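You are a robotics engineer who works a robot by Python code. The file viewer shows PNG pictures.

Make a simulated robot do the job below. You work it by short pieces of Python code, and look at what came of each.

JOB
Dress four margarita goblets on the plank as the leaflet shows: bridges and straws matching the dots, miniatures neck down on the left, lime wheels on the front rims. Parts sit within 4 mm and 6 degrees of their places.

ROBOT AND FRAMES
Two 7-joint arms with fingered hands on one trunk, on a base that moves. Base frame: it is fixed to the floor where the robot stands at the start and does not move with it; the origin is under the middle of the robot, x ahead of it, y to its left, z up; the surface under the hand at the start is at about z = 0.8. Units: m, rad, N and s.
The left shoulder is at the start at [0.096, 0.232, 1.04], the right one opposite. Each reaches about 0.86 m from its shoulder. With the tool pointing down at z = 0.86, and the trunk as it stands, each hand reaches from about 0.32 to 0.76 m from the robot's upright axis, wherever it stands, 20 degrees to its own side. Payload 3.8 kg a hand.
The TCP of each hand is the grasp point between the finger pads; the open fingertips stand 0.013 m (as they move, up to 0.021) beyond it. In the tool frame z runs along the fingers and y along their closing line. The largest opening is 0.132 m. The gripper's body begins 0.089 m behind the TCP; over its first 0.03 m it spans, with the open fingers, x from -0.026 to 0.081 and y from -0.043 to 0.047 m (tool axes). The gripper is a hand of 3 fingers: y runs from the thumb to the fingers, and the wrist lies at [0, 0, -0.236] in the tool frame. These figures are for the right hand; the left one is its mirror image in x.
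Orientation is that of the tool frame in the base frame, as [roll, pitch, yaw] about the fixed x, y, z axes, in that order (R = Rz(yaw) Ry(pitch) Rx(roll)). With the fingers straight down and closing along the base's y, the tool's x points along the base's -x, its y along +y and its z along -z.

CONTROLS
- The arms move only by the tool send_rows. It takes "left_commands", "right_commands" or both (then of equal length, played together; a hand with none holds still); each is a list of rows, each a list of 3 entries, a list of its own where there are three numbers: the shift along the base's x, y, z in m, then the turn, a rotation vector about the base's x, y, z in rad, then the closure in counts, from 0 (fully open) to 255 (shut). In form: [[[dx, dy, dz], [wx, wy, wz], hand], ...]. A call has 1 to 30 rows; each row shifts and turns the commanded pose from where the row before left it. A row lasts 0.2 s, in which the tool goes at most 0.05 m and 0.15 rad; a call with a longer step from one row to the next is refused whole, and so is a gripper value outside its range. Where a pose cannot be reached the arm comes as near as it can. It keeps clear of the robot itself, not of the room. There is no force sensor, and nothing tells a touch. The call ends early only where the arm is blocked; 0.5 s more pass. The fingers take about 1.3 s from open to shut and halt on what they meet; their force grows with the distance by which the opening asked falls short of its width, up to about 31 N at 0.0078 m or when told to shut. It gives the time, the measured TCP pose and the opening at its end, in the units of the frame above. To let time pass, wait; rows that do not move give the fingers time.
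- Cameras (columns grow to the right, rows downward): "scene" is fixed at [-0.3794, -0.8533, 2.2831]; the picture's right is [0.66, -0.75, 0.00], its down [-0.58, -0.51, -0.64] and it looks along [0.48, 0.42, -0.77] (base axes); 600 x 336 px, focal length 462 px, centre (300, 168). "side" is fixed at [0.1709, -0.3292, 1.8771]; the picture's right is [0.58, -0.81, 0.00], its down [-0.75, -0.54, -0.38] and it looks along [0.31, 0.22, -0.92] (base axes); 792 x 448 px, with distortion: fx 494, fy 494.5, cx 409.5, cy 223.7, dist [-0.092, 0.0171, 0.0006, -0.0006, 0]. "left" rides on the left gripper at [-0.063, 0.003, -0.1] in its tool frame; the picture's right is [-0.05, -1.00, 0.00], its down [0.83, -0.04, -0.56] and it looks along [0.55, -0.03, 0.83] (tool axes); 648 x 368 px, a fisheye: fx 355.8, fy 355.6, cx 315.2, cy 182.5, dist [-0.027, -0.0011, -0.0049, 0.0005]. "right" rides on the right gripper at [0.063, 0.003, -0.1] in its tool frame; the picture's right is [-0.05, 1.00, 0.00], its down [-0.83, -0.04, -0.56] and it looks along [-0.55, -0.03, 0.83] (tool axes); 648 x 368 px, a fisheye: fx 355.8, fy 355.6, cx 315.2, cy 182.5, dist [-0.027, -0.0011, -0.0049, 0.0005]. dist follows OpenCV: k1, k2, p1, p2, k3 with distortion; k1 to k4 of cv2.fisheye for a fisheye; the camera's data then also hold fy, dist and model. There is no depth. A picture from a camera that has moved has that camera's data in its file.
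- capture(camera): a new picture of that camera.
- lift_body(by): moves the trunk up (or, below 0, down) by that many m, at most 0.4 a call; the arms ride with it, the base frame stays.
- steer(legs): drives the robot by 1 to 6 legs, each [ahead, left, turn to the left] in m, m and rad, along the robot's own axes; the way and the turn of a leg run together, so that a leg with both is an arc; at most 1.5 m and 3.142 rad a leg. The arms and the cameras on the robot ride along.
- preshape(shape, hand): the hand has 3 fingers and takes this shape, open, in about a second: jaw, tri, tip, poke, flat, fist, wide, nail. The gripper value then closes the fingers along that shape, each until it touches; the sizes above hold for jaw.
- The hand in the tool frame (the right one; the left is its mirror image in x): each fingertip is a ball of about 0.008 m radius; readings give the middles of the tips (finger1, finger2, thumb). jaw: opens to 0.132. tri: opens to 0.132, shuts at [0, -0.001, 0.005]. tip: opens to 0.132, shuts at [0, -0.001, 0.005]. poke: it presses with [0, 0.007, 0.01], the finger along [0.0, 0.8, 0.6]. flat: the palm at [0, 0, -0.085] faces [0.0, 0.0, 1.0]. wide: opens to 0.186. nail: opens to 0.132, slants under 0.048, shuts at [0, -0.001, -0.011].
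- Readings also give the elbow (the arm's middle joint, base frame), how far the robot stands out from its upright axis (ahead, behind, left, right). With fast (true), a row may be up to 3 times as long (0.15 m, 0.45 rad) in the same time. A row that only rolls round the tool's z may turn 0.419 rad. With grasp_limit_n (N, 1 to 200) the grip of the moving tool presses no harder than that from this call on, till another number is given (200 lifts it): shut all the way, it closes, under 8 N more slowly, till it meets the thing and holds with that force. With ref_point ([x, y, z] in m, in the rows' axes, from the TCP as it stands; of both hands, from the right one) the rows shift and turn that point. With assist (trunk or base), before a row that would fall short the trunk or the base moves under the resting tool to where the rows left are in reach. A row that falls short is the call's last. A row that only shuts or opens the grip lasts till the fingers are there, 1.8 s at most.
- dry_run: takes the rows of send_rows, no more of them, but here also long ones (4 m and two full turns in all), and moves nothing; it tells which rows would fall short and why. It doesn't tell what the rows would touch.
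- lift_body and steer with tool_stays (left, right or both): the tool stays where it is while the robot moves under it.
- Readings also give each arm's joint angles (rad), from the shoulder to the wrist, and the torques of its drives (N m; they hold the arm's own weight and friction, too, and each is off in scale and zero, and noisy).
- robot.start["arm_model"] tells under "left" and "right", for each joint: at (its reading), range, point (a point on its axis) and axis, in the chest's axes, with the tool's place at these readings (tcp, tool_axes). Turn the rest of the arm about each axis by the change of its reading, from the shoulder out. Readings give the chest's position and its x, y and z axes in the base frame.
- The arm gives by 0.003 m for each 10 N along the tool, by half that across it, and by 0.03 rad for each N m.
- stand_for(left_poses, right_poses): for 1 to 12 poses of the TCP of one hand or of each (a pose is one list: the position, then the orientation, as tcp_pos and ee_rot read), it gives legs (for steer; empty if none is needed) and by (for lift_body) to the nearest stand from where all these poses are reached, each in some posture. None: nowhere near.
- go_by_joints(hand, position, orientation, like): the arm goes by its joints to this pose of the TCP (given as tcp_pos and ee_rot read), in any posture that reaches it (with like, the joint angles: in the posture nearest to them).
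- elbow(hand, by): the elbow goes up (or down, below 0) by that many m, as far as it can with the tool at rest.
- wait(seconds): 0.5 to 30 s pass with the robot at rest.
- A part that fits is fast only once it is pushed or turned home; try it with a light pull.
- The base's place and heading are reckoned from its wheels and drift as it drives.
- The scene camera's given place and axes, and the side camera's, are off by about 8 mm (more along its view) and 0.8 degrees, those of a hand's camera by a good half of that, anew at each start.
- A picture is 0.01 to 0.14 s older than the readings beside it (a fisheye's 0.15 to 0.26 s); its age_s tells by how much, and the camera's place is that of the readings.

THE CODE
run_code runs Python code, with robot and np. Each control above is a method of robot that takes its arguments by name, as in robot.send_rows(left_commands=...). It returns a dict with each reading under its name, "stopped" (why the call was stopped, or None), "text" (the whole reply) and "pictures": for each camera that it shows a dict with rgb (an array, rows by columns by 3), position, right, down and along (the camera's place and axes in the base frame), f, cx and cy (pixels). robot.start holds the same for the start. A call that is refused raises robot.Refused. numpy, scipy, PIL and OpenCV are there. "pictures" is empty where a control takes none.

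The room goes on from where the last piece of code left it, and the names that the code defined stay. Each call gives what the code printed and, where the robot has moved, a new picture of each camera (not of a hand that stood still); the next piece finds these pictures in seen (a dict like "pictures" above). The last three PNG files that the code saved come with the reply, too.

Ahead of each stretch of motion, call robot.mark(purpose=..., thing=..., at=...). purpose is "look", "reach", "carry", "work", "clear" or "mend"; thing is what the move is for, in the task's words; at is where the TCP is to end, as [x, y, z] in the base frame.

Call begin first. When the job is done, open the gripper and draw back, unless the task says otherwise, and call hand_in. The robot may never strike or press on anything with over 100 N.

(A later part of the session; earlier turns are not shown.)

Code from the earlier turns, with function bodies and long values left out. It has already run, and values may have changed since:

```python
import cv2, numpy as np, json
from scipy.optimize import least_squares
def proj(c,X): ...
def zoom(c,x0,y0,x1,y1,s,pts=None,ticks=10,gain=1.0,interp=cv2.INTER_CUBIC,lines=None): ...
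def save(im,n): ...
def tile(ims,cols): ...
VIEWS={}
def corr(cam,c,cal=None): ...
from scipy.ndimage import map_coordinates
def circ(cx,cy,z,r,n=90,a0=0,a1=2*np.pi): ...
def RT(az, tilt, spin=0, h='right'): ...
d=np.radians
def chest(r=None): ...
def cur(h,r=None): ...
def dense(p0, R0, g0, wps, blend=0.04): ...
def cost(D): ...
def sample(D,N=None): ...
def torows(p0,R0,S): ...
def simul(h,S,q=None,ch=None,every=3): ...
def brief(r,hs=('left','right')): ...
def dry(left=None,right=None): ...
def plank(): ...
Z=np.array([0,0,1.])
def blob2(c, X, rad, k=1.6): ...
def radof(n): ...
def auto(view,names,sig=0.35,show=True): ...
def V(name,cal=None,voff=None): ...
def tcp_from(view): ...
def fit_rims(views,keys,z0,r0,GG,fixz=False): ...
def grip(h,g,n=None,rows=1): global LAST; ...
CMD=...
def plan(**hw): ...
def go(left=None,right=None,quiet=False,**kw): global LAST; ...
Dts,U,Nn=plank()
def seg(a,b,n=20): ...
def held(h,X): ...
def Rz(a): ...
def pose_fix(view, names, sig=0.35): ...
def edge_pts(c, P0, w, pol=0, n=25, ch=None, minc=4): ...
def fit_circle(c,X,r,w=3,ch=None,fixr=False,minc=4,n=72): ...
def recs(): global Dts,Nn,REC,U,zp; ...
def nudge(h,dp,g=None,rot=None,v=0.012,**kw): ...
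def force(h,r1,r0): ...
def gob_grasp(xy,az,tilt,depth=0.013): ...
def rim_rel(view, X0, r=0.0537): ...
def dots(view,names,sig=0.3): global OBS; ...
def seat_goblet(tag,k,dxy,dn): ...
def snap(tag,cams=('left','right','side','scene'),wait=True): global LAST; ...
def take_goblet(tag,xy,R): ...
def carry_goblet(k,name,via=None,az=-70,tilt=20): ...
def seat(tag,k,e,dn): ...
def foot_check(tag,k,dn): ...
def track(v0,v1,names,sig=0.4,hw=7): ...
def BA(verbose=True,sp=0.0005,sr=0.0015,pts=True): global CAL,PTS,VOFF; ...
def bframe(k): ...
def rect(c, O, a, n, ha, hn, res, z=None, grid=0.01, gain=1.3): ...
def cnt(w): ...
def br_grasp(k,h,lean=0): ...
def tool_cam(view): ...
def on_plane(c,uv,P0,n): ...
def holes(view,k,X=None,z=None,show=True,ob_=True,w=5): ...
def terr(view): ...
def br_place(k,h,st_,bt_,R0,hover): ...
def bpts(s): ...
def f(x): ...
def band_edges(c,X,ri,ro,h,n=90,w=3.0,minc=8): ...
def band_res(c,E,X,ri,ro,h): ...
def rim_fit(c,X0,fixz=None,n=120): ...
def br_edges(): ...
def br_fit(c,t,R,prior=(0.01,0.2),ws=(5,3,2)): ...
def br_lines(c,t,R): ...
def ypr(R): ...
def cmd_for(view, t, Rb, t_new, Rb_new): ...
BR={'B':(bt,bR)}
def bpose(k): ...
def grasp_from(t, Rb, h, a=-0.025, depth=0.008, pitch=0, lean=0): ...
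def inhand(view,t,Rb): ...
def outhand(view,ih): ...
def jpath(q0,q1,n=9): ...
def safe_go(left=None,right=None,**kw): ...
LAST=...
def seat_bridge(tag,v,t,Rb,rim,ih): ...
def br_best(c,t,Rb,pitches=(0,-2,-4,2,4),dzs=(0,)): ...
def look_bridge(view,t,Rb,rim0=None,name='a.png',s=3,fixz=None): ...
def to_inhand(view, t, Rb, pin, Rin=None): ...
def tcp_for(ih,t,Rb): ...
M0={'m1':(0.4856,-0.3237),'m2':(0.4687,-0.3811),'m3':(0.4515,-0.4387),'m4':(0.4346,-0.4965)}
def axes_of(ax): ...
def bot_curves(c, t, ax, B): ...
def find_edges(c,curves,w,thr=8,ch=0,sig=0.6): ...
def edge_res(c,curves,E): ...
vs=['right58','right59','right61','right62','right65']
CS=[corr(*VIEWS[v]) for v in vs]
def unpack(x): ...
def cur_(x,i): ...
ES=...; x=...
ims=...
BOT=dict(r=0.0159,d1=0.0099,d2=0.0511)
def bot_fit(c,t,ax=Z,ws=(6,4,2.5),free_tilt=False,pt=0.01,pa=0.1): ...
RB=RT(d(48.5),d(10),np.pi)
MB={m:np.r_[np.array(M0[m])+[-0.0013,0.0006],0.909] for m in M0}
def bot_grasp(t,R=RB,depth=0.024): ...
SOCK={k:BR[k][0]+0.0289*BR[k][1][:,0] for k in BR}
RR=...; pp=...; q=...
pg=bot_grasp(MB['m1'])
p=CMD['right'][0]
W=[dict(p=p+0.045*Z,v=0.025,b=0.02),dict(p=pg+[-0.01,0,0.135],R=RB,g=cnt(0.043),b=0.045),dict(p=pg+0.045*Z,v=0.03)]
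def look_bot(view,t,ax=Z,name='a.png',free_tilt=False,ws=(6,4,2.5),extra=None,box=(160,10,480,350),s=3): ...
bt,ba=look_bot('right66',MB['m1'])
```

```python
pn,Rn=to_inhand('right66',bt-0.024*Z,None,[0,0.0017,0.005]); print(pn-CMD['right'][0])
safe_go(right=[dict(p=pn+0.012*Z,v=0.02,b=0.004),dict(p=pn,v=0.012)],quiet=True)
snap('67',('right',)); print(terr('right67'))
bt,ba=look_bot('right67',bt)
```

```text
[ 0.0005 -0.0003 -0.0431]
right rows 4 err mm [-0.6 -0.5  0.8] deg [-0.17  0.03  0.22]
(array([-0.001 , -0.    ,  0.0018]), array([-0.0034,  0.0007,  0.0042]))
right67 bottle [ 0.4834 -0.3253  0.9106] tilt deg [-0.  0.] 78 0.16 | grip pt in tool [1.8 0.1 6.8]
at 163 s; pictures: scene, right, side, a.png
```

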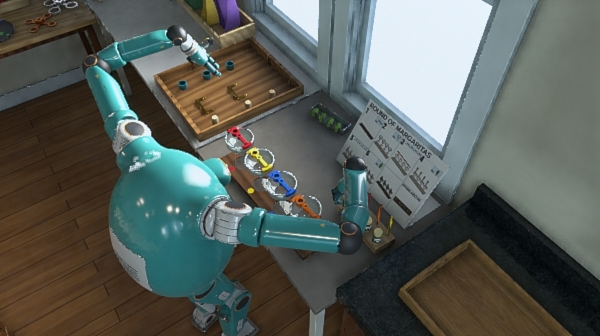

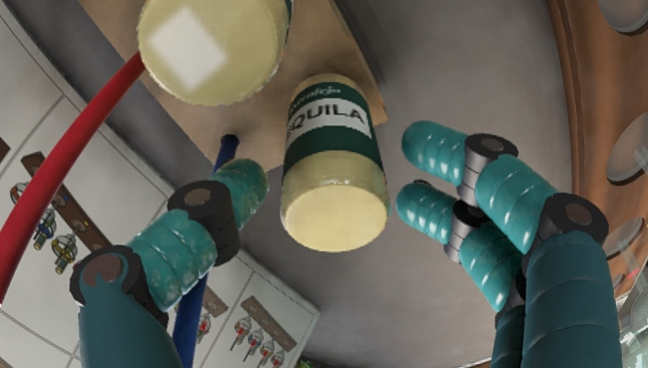

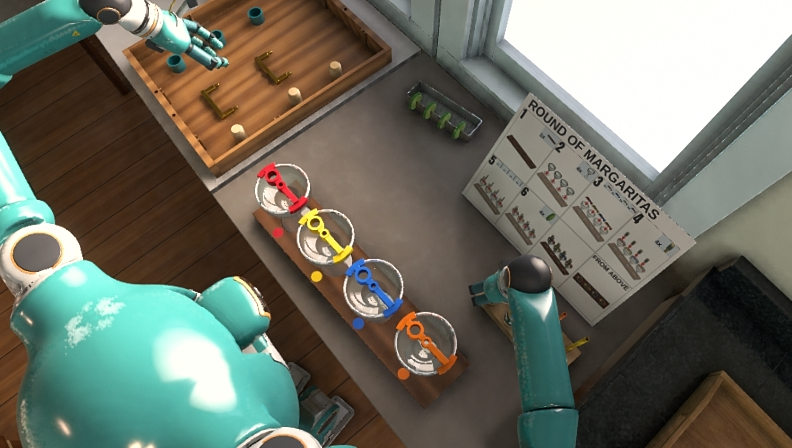

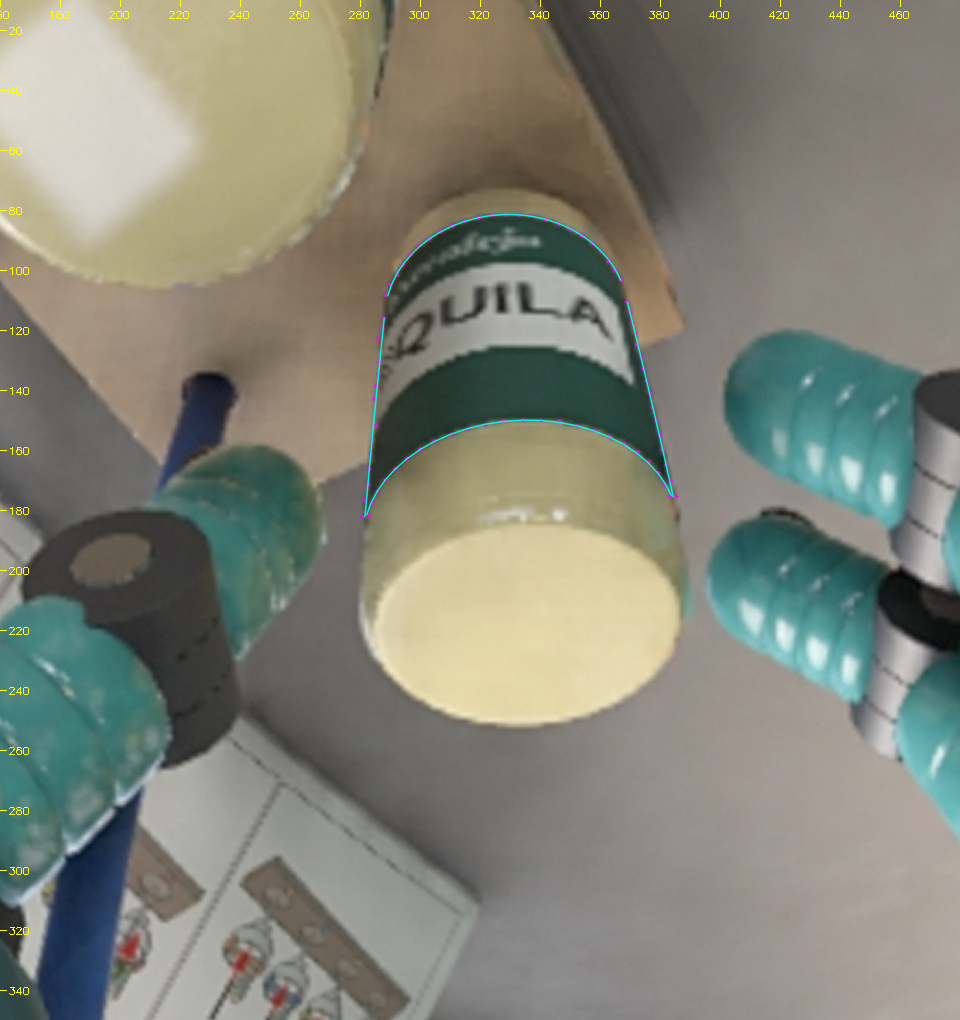

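```python
pn,Rn=to_inhand('right67',bt-0.024*Z,None,[0.0004,0.0017,0.0055]); print(pn-CMD['right'][0])
go(right=[dict(p=pn,g=cnt(0.037))],quiet=True)
grip('right',255,8)
snap('68',('right',)); print(terr('right68'))
bt,ba=look_bot('right68',bt,free_tilt=True)
```

```text
[ 0.0004 -0.0019 -0.0015]
right rows 1 err mm [-0.4 -0.   2.1] deg [-0.17  0.03  0.22]
t 164.6 stopped None chest [-0.013, 0.0008, 1.1799] base [-0.0019, 0.0017, -0.0]
right [0.4848, -0.3265, 0.8919] [-3.14, 0.172, -2.291] open 0.0256 tips [[0.0118, 0.0198, 0.0054], [-0.0117, 0.0206, 0.0049], [-0.0006, -0.0211, 0.0046]] 
   q [1.117, 1.318, -1.049, 1.714, -1.595, 1.262, 1.354] tq [12.22, 7.95, 6.29, 0.39, -0.01, -0.07, -0.01] elb [0.206, -0.5068, 1.1684]
(array([-0.0005,  0.0011,  0.0015]), array([-0.0031,  0.0006,  0.0035]))
right68 bottle [ 0.4836 -0.3236  0.91  ] tilt deg [-0.43  0.39] 68 0.17 | grip pt in tool [0.3 2.1 5.9]
at 165 s; pictures: scene, right, side, a.png
```

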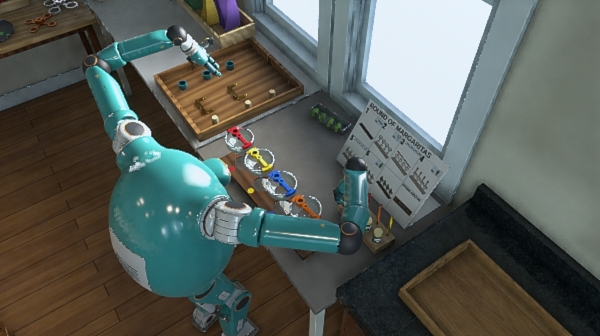

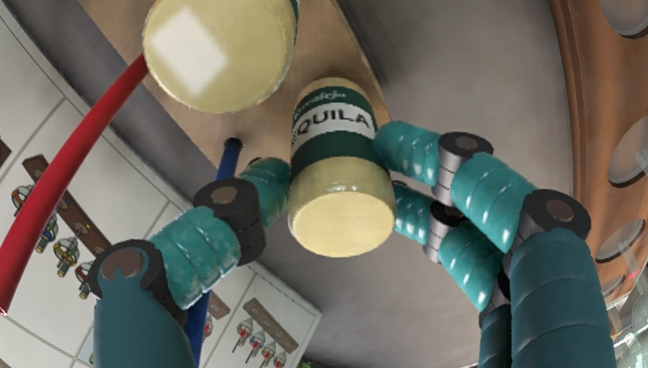

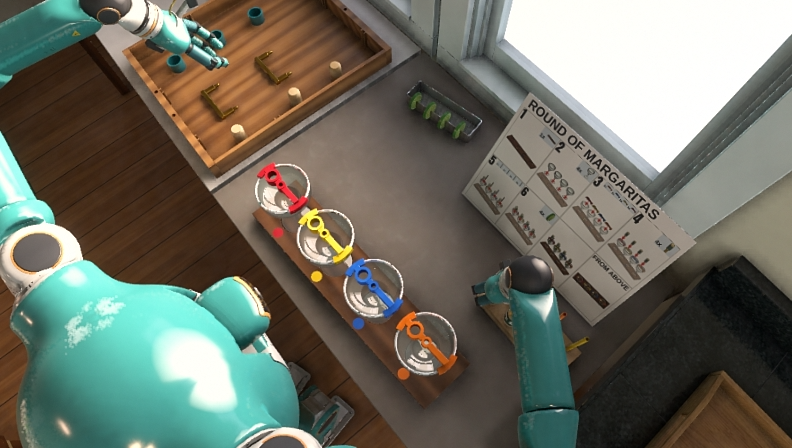

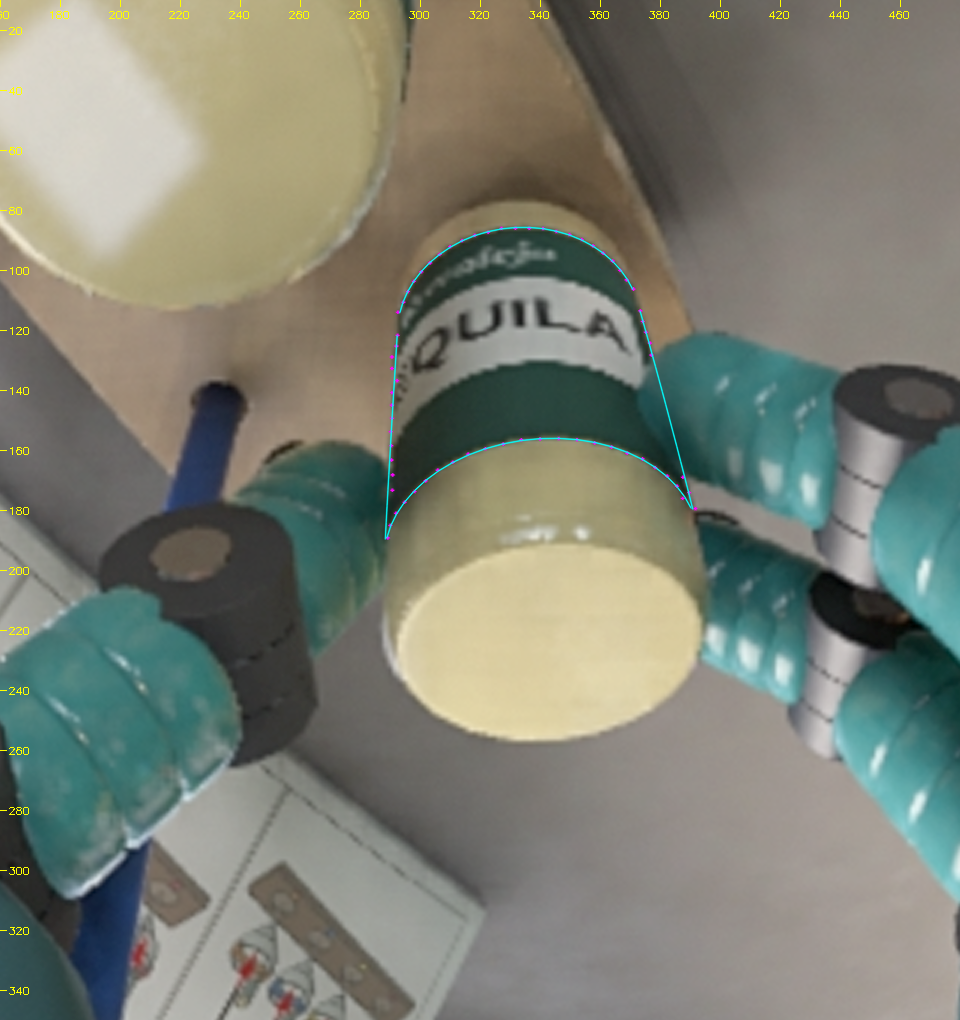

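```python
def bot_in(view,t,ax): p,R=tcp_from(view); return R.T@(t-p),R.T@ax
def bot_out(view,ib): p,R=tcp_from(view); return p+R@ib[0],R@ib[1]
IB=bot_in('right68',bt,Z)
Rp=Rz(d(5))@RB
pf=SOCK['R']+0.118*Z-Rp@IB[0]; print(pf)
robot.mark(purpose='carry',thing='miniature 1',at=list(pf-0.045*Z))
p=CMD['right'][0]
W=[dict(p=p+0.045*Z,v=0.015,b=0.005),dict(p=p+0.125*Z,v=0.04,b=0.04),dict(p=[0.49,0.08,pf[2]+0.012],R=Rp,v=0.047,b=0.07),dict(p=pf+0.012*Z,v=0.035,b=0.01),dict(p=pf,v=0.01)]
safe_go(right=W)
snap('69',('right','side')); print(terr('right69'))
bt,ba=look_bot('right69',*bot_out('right69',IB),free_tilt=True,extra=[circ(*SOCK['R'],0.0097),circ(*SOCK['R'],0.0153),circ(*BR['R'][0],0.00467)],box=(200,0,460,270),s=4)
```

```text
[0.3972 0.1681 1.0935]
right rows 19 err mm [-0.8  2.   2.5] deg [ 0.23 -0.13 -0.12]
t 169.3 stopped None chest [-0.0128, -0.0004, 1.1786] base [-0.0019, 0.0017, -0.0]
right [0.3964, 0.1701, 1.096] [3.141, 0.179, -2.21] open 0.0248 tips [[0.0118, 0.0198, 0.0054], [-0.0117, 0.0206, 0.0049], [-0.0006, -0.0211, 0.0046]] 
   q [1.958, 0.251, -1.108, 1.361, -1.506, 1.609, 2.182] tq [15.1, 6.52, 6.34, -0.19, -0.12, -0.22, -0.01] elb [0.3345, -0.1518, 1.2696]
(array([-0.0011,  0.0019,  0.0027]), array([ 0.0045, -0.0034, -0.0025]))
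right69 bottle [0.3946 0.1717 1.1139] tilt deg [-1.61 -0.91] 64 0.13 | grip pt in tool [-0.1  1.9  6.4]
at 170 s; pictures: scene, right, side, a.png
```

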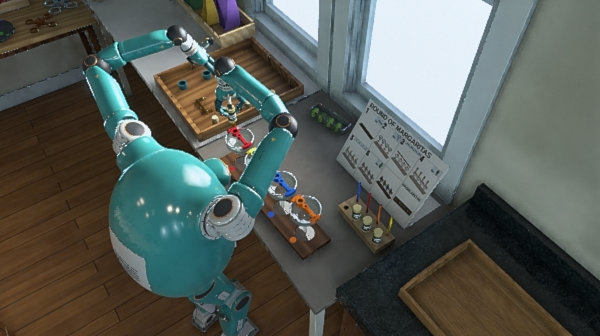

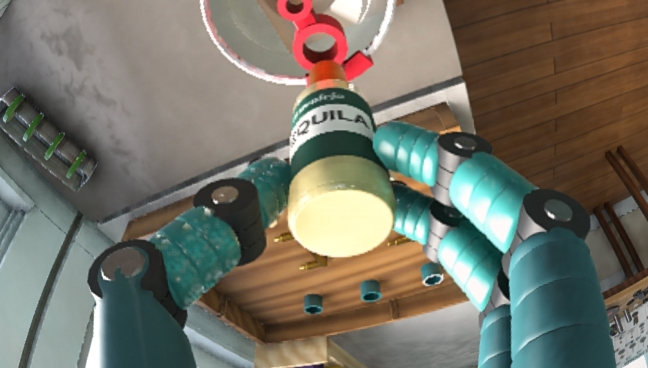

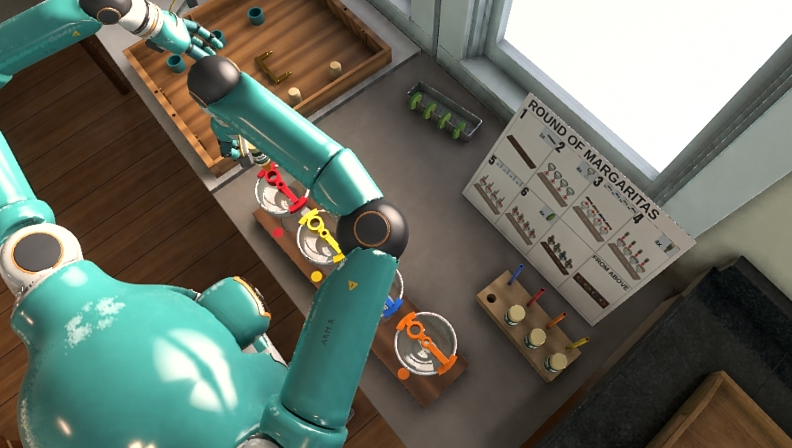

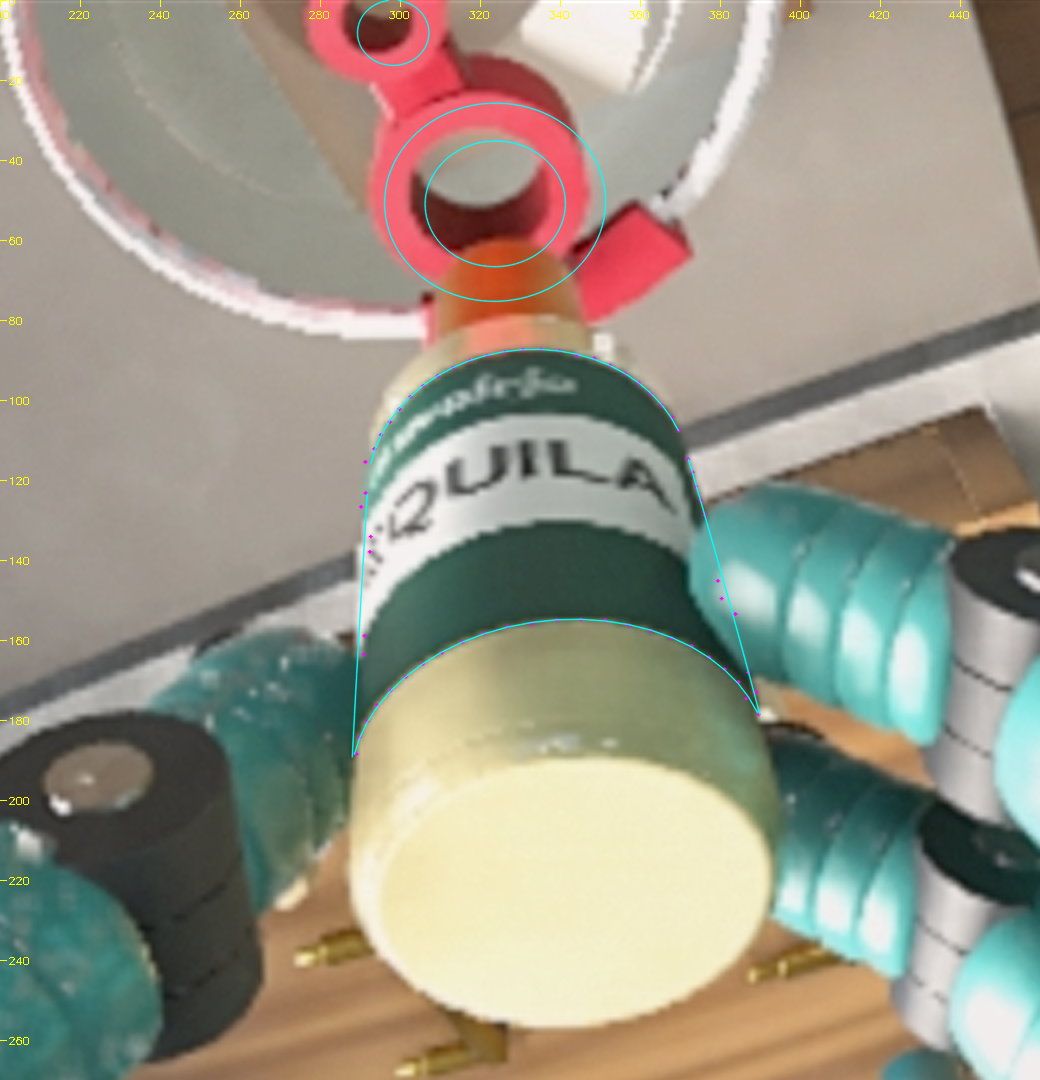

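```python
c=corr(*VIEWS['right69'])
def sock_fit(c,S,radii=(0.0097,0.0153),ws=(6,3,2),mask=None,fixz=True):
    x=np.zeros(3); S=np.array(S,float)
    th=np.linspace(0,2*np.pi,48,endpoint=False); rad=np.stack([np.cos(th),np.sin(th),0*th],1)
    cv_=lambda y:[(S+y+r*rad,rad*(1 if i==0 else -1)) for i,r in enumerate(radii)]
    for w in ws:
        E=find_edges(c,[(q,None) for q,_ in cv_(x)],w,thr=10)
        if mask is not None: E=E[mask(E[:,2],E[:,3])]
        s=least_squares(lambda y:np.r_[edge_res(c,cv_(y),E),y[2]/(1e-5 if fixz else 0.003)],x,loss='cauchy',f_scale=0.4,x_scale=0.001); x=s.x
    return S+x,E,np.median(np.abs(s.fun[:-1]))
S_,E,md=sock_fit(c,SOCK['R']+[-0.0,-0.0015,0],mask=lambda u,v:(v<58)|(u<308)); print(S_,len(E),md,S_-SOCK['R'])
L=[proj(c,circ(*S_,r)) for r in(0.0097,0.0153)]
e1,e2,_=axes_of(ba); th=np.linspace(0,2*np.pi,60)
for dd in(0.095,0.10,0.105): L.append(proj(c,bt-dd*ba+0.0088*(np.outer(np.cos(th),e1)+np.outer(np.sin(th),e2))))
save(tile([zoom(c,280,10,370,110,9,ticks=10,gain=1.2),zoom(c,280,10,370,110,9,ticks=10,gain=1.2,lines=L,pts=E[:,2:4])],2),'a.png')
c2=V('side69'); save(tile([zoom(c2,200,110,320,230,7),zoom(c2,460,250,600,390,6)],2),'b.png')
```

```text
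[0.3964 0.1673 0.9937] 68 0.19196722382866865 [ 0.0007 -0.0026 -0.    ]
at 170 s; pictures: a.png, b.png
```

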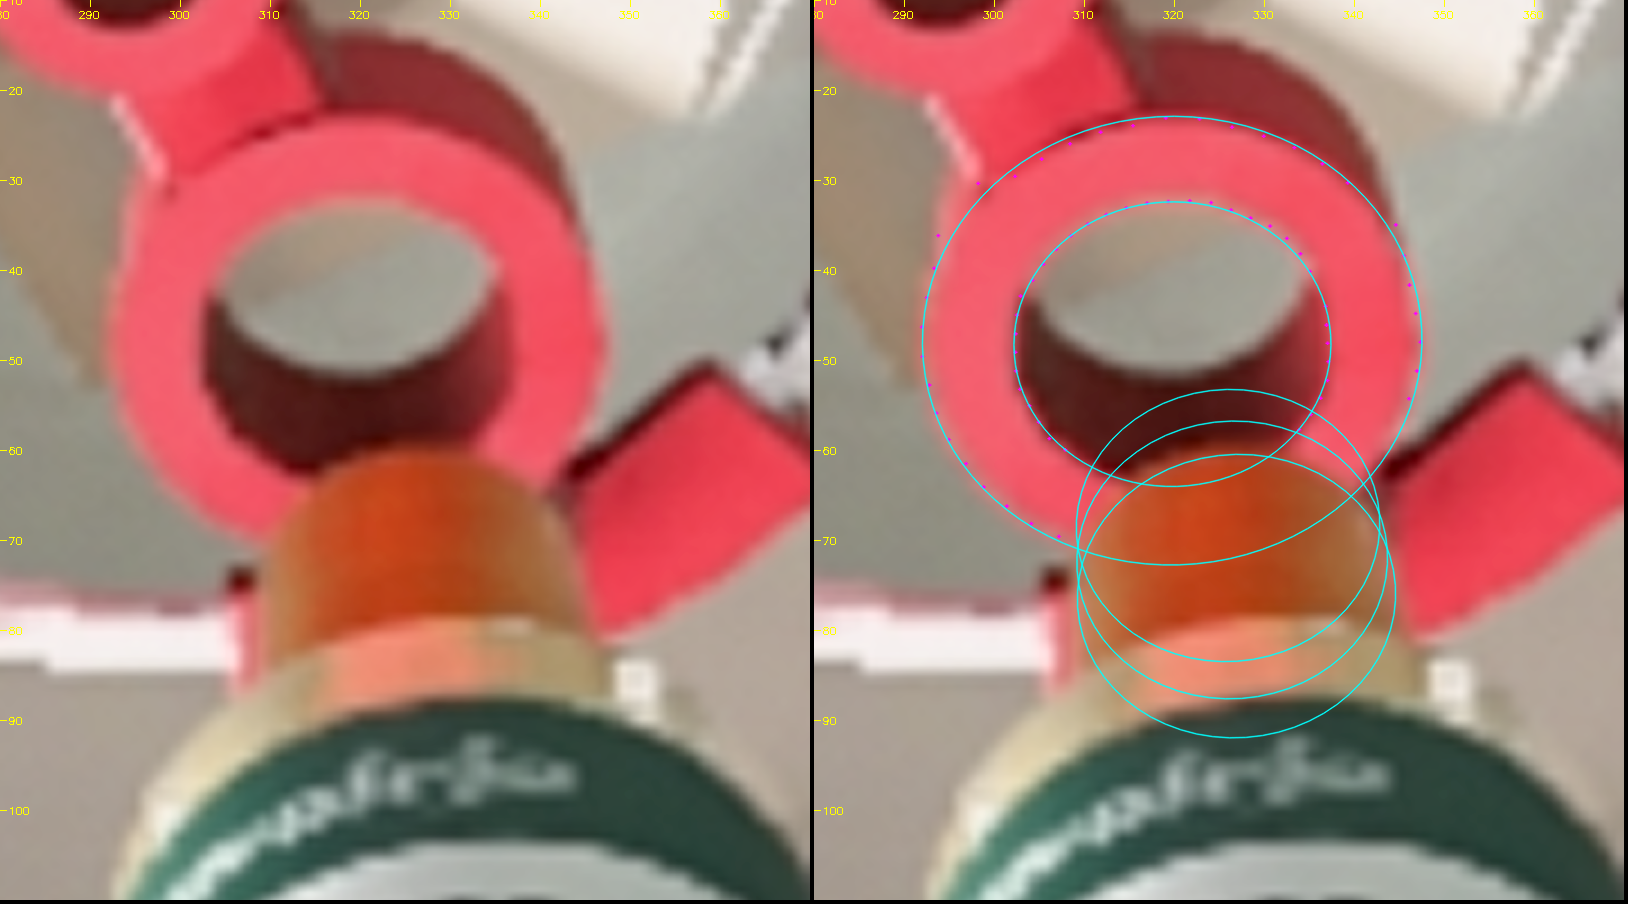

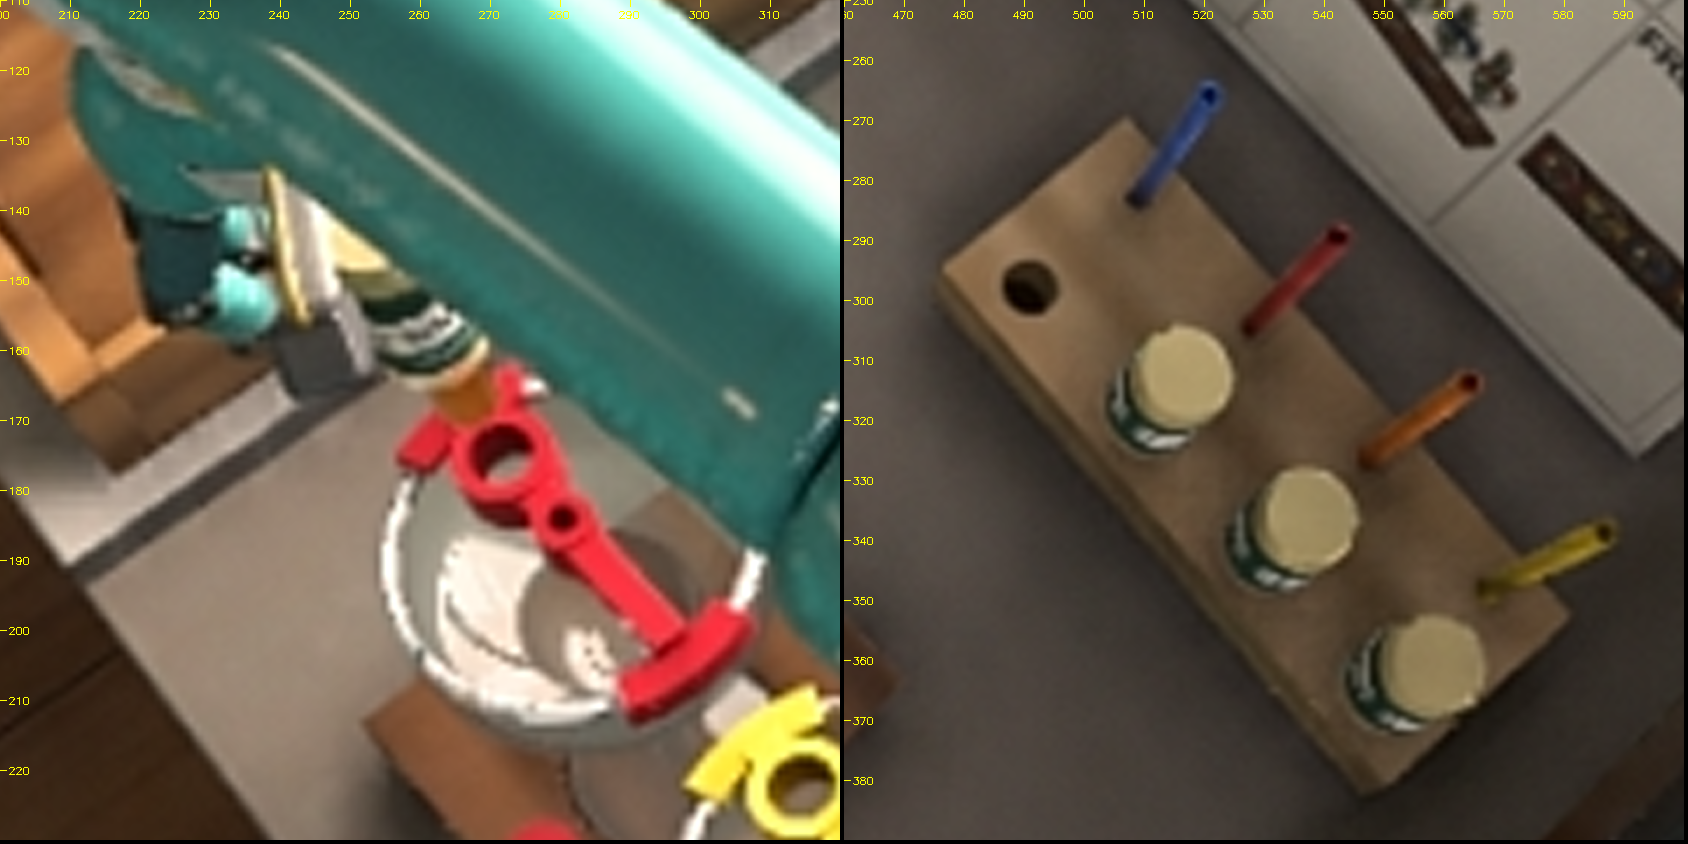

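```python
BOT.update(rn=0.0085,L=0.097)
def neck_curves(c,t,ax,B):
    e1,e2,ax=axes_of(np.array(ax,float)); v=c['position']-t; vx,vy=v@e1,v@e2; a0=np.arctan2(vy,vx); al=np.arccos(min(1,B['rn']/np.hypot(vx,vy)))
    th=a0+np.linspace(-al*0.92,al*0.92,22); rad=np.outer(np.cos(th),e1)+np.outer(np.sin(th),e2)
    out=[(t-B['L']*ax+B['rn']*rad,None)]
    for s in(-1,1):
        n=np.cos(a0+s*al)*e1+np.sin(a0+s*al)*e2; out.append((t+B['rn']*n-np.outer(np.linspace(B['L']-0.008,B['L']-0.001,5),ax),None))
    return out
def bot_fit2(c,t,ax,free=False,ws=(4,2.5,2)):
    t,ax,E1,_=bot_fit(c,t,ax,free_tilt=True); t0,ax0=t,ax; e1,e2,_=axes_of(ax0); x=np.zeros(7)
    E1=E1[E1[:,0]<2]
    def P(y):
        a=ax0+y[3]*e1+y[4]*e2; a/=np.linalg.norm(a); B=dict(BOT); B['rn']+=y[5]; B['L']+=y[6]; return t0-0.03*ax0+y[:3]+0.03*a,a,B
    for w in ws:
        E2=find_edges(c,neck_curves(c,*P(x)),w,thr=8)
        s=least_squares(lambda y:np.r_[edge_res(c,bot_curves(c,*P(y)),E1),0.7*edge_res(c,neck_curves(c,*P(y)),E2),y[5:]/(0.01 if free else 1e-6)],x,loss='cauchy',f_scale=0.3,x_scale=0.001); x=s.x
    return (*P(x),np.vstack([E1,E2]),np.median(np.abs(s.fun[:-2])))
t_,a_,B_,E,md=bot_fit2(c,bt,ba,free=True); print(t_,np.degrees(a_[:2]),B_,len(E),md, 'end',t_-B_['L']*a_,'end-sock',1000*(t_-B_['L']*a_-S_))
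L=[proj(c,q[0]) for q in bot_curves(c,t_,a_,B_)+neck_curves(c,t_,a_,B_)]
save(zoom(c,280,30,400,200,6,ticks=10,gain=1.2,lines=L,pts=E[:,2:4]),'a.png')
c2=V('side69'); e1,e2,_=axes_of(a_); ring=np.outer(np.cos(th),e1)+np.outer(np.sin(th),e2)
save(zoom(c2,235,135,295,195,14,lines=[proj(c2,t_-B_['L']*a_+B_['rn']*ring),proj(c2,t_-B_['d2']*a_+B_['r']*ring),proj(c2,circ(*S_,0.0097))]),'b.png')
```

```text
[0.3943 0.1712 1.1146] [-1.7832 -1.0954] {'r': 0.0159, 'd1': 0.0099, 'd2': 0.0511, 'rn': np.float64(0.008948223445231421), 'L': np.float64(0.09609399550474565)} 74 0.12573213792915863 end [0.3973 0.1731 1.0186] end-sock [ 0.8731  5.7779 24.9072]
at 170 s; pictures: a.png, b.png
```

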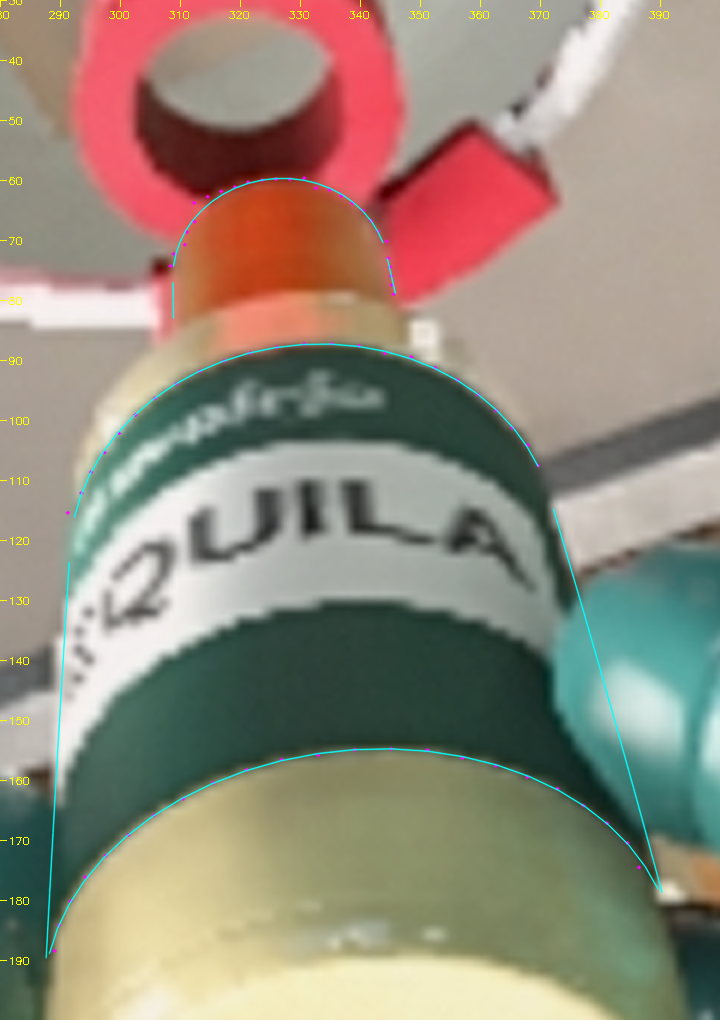

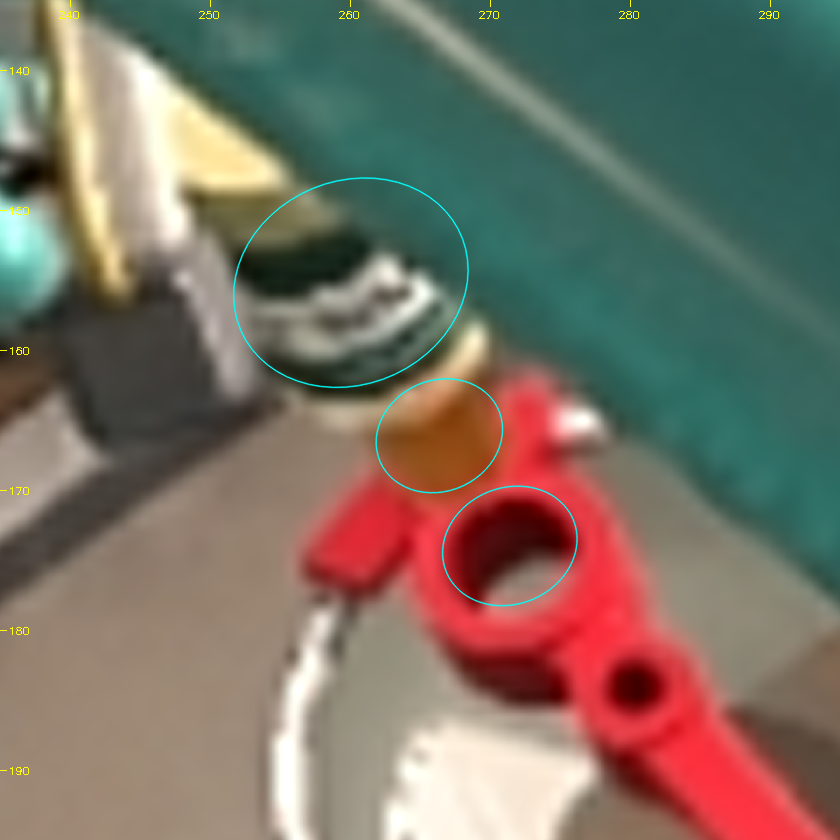

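```python
BOT.update(rn=0.0089,L=0.0962)
def look_neck(view,ib,S,name='a.png',sock=True):
    c=corr(*VIEWS[view]); t,a,B,E,md=bot_fit2(c,*bot_out(view,ib)) if sock else (*bot_fit(c,*bot_out(view,ib),free_tilt=True)[:2],BOT,np.zeros((0,6)),0)
    if np.isscalar(md) and md==0: E=bot_fit(c,t,a,free_tilt=True,ws=(2.5,))[2]
    e1,e2,_=axes_of(a); th=np.linspace(0,2*np.pi,40); ring=np.outer(np.cos(th),e1)+np.outer(np.sin(th),e2)
    hull=[cv2.convexHull(np.vstack([proj(c,t-d0*a+r*ring),proj(c,t-d1*a+r*ring)]).astype(np.float32)) for d0,d1,r in((0,0.062,0.0163),(0.06,min(B['L'],t[2]-S[2]),0.0092))]
    mask=lambda u,v:np.array([max(cv2.pointPolygonTest(h_,(float(x),float(y)),True) for h_ in hull)<-2.5 for x,y in zip(u,v)])
    S2,E2,md2=sock_fit(c,S,mask=mask,ws=(5,3,2)); end=t-B['L']*a
    print(view,'bottle',t,'tilt',np.round(np.degrees(a[:2]),2),'%.2f'%md,'| sock',S2,len(E2),'%.2f'%md2,'| end-sock mm',np.round(1000*(end-S2),2),'| in tool',np.round(1000*bot_in(view,t,a)[0],1))
    L=[proj(c,q[0]) for q in bot_curves(c,t,a,B)+neck_curves(c,t,a,B)]+[proj(c,circ(*S2,r)) for r in(0.0097,0.0153)]
    save(tile([zoom(c,275,20,385,170,6,ticks=10,gain=1.2),zoom(c,275,20,385,170,6,ticks=10,gain=1.2,lines=L,pts=np.vstack([E[:,2:4],E2[:,2:4]]))],2),name)
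    return t,a,S2,end
IB=bot_in('right69',t_,a_); end=t_-BOT['L']*a_
dp=S_+0.003*Z-end; print(dp)
p=CMD['right'][0]
go(right=[dict(p=p+dp*[1,1,0.5],v=0.008,b=0.002),dict(p=p+dp,v=0.005)],quiet=True)
snap('70',('right',)); print(terr('right70')); rfree=LAST
bt,ba,S_,end=look_neck('right70',IB,S_)
```

```text
[-0.0009 -0.0058 -0.0218]
right rows 5 err mm [-0.2  0.3 -0.5] deg [-0.09  0.32 -0.09]
(array([-0.0002, -0.0009,  0.0001]), array([-0.0027,  0.0036, -0.0004]))
right70 bottle [0.3939 0.1618 1.0919] tilt [-1.54 -1.14] 0.20 | sock [0.3971 0.1661 0.9937] 23 0.34 | end-sock mm [-0.6  -2.42  2.05] | in tool [ -2.4   2.  -20. ]
at 172 s; pictures: scene, right, side, a.png
```

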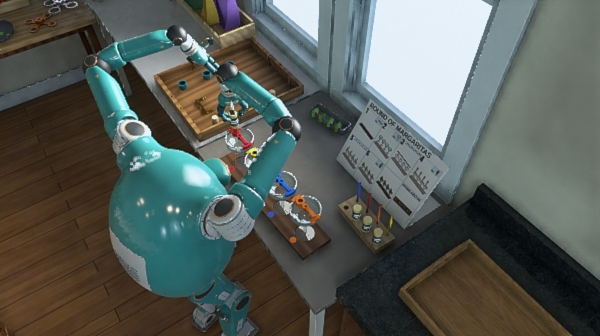

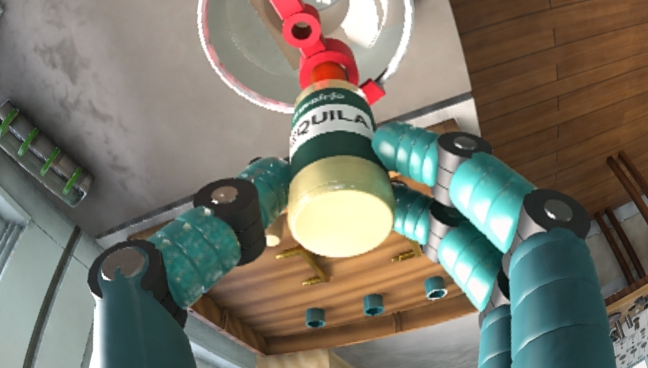

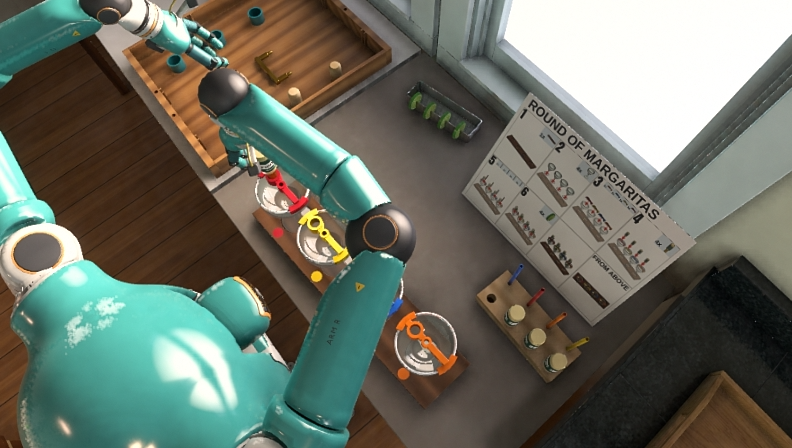

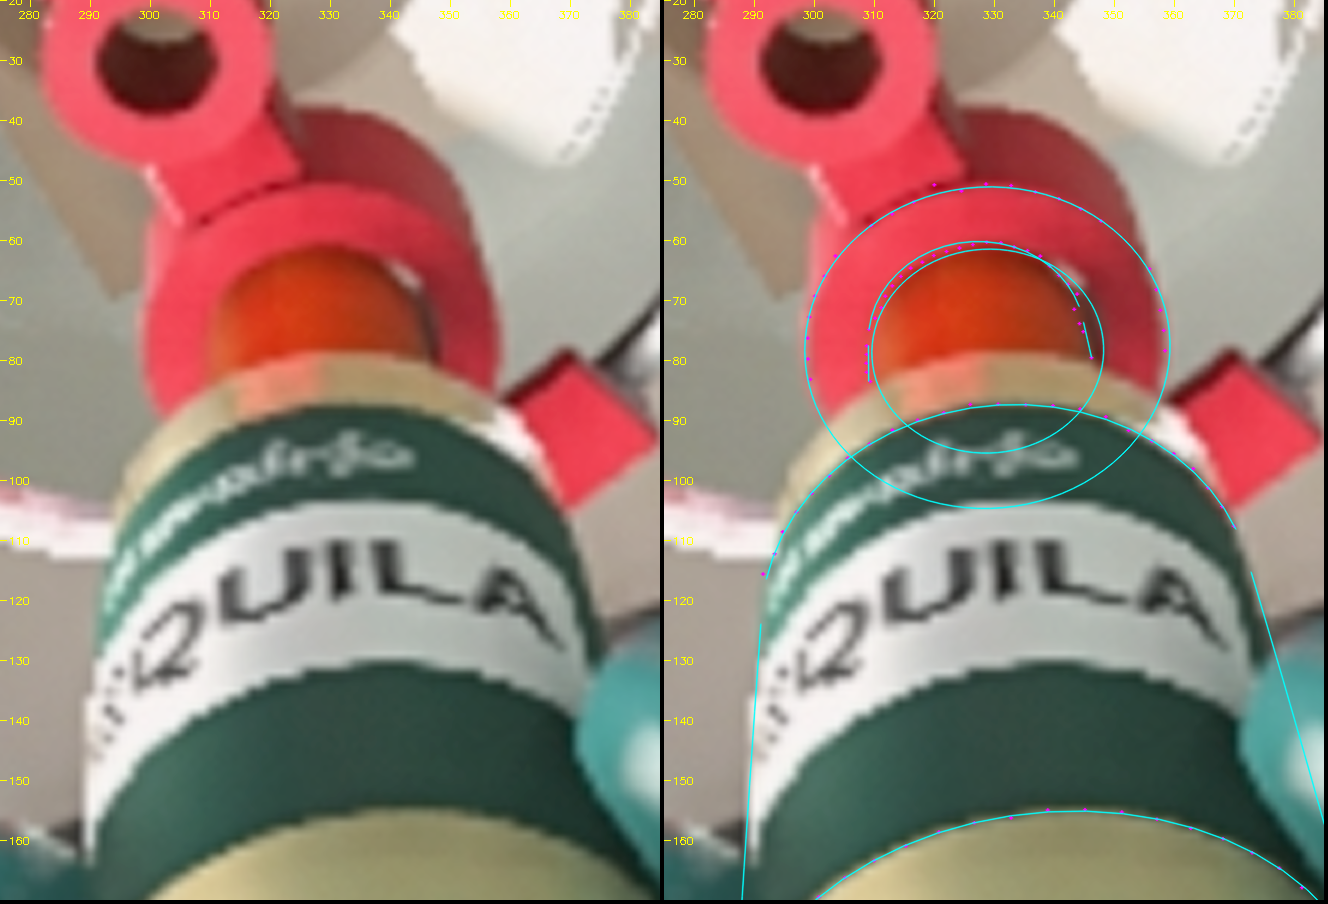

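```python
nudge('right',[0.0006,0.0017,-0.0003],v=0.001,quiet=True)
snap('71',('right',)); print(terr('right71'), force('right',LAST,rfree))
bt,ba,S_,end=look_neck('right71',IB,S_)
```

```text
right rows 3 err mm [ 0.4 -0.9  1.5] deg [-0.16  0.23 -0.11]
(array([0.    , 0.0004, 0.001 ]), array([-0.0014,  0.0037, -0.0009])) [-0.1 -0.2  0.7]
right71 bottle [0.3951 0.1654 1.0917] tilt [-1.15 -0.61] 0.11 | sock [0.3977 0.1676 0.9937] 24 0.33 | end-sock mm [-0.69 -1.23  1.82] | in tool [ -3.    2.1 -19.1]
at 173 s; pictures: scene, side, a.png
```

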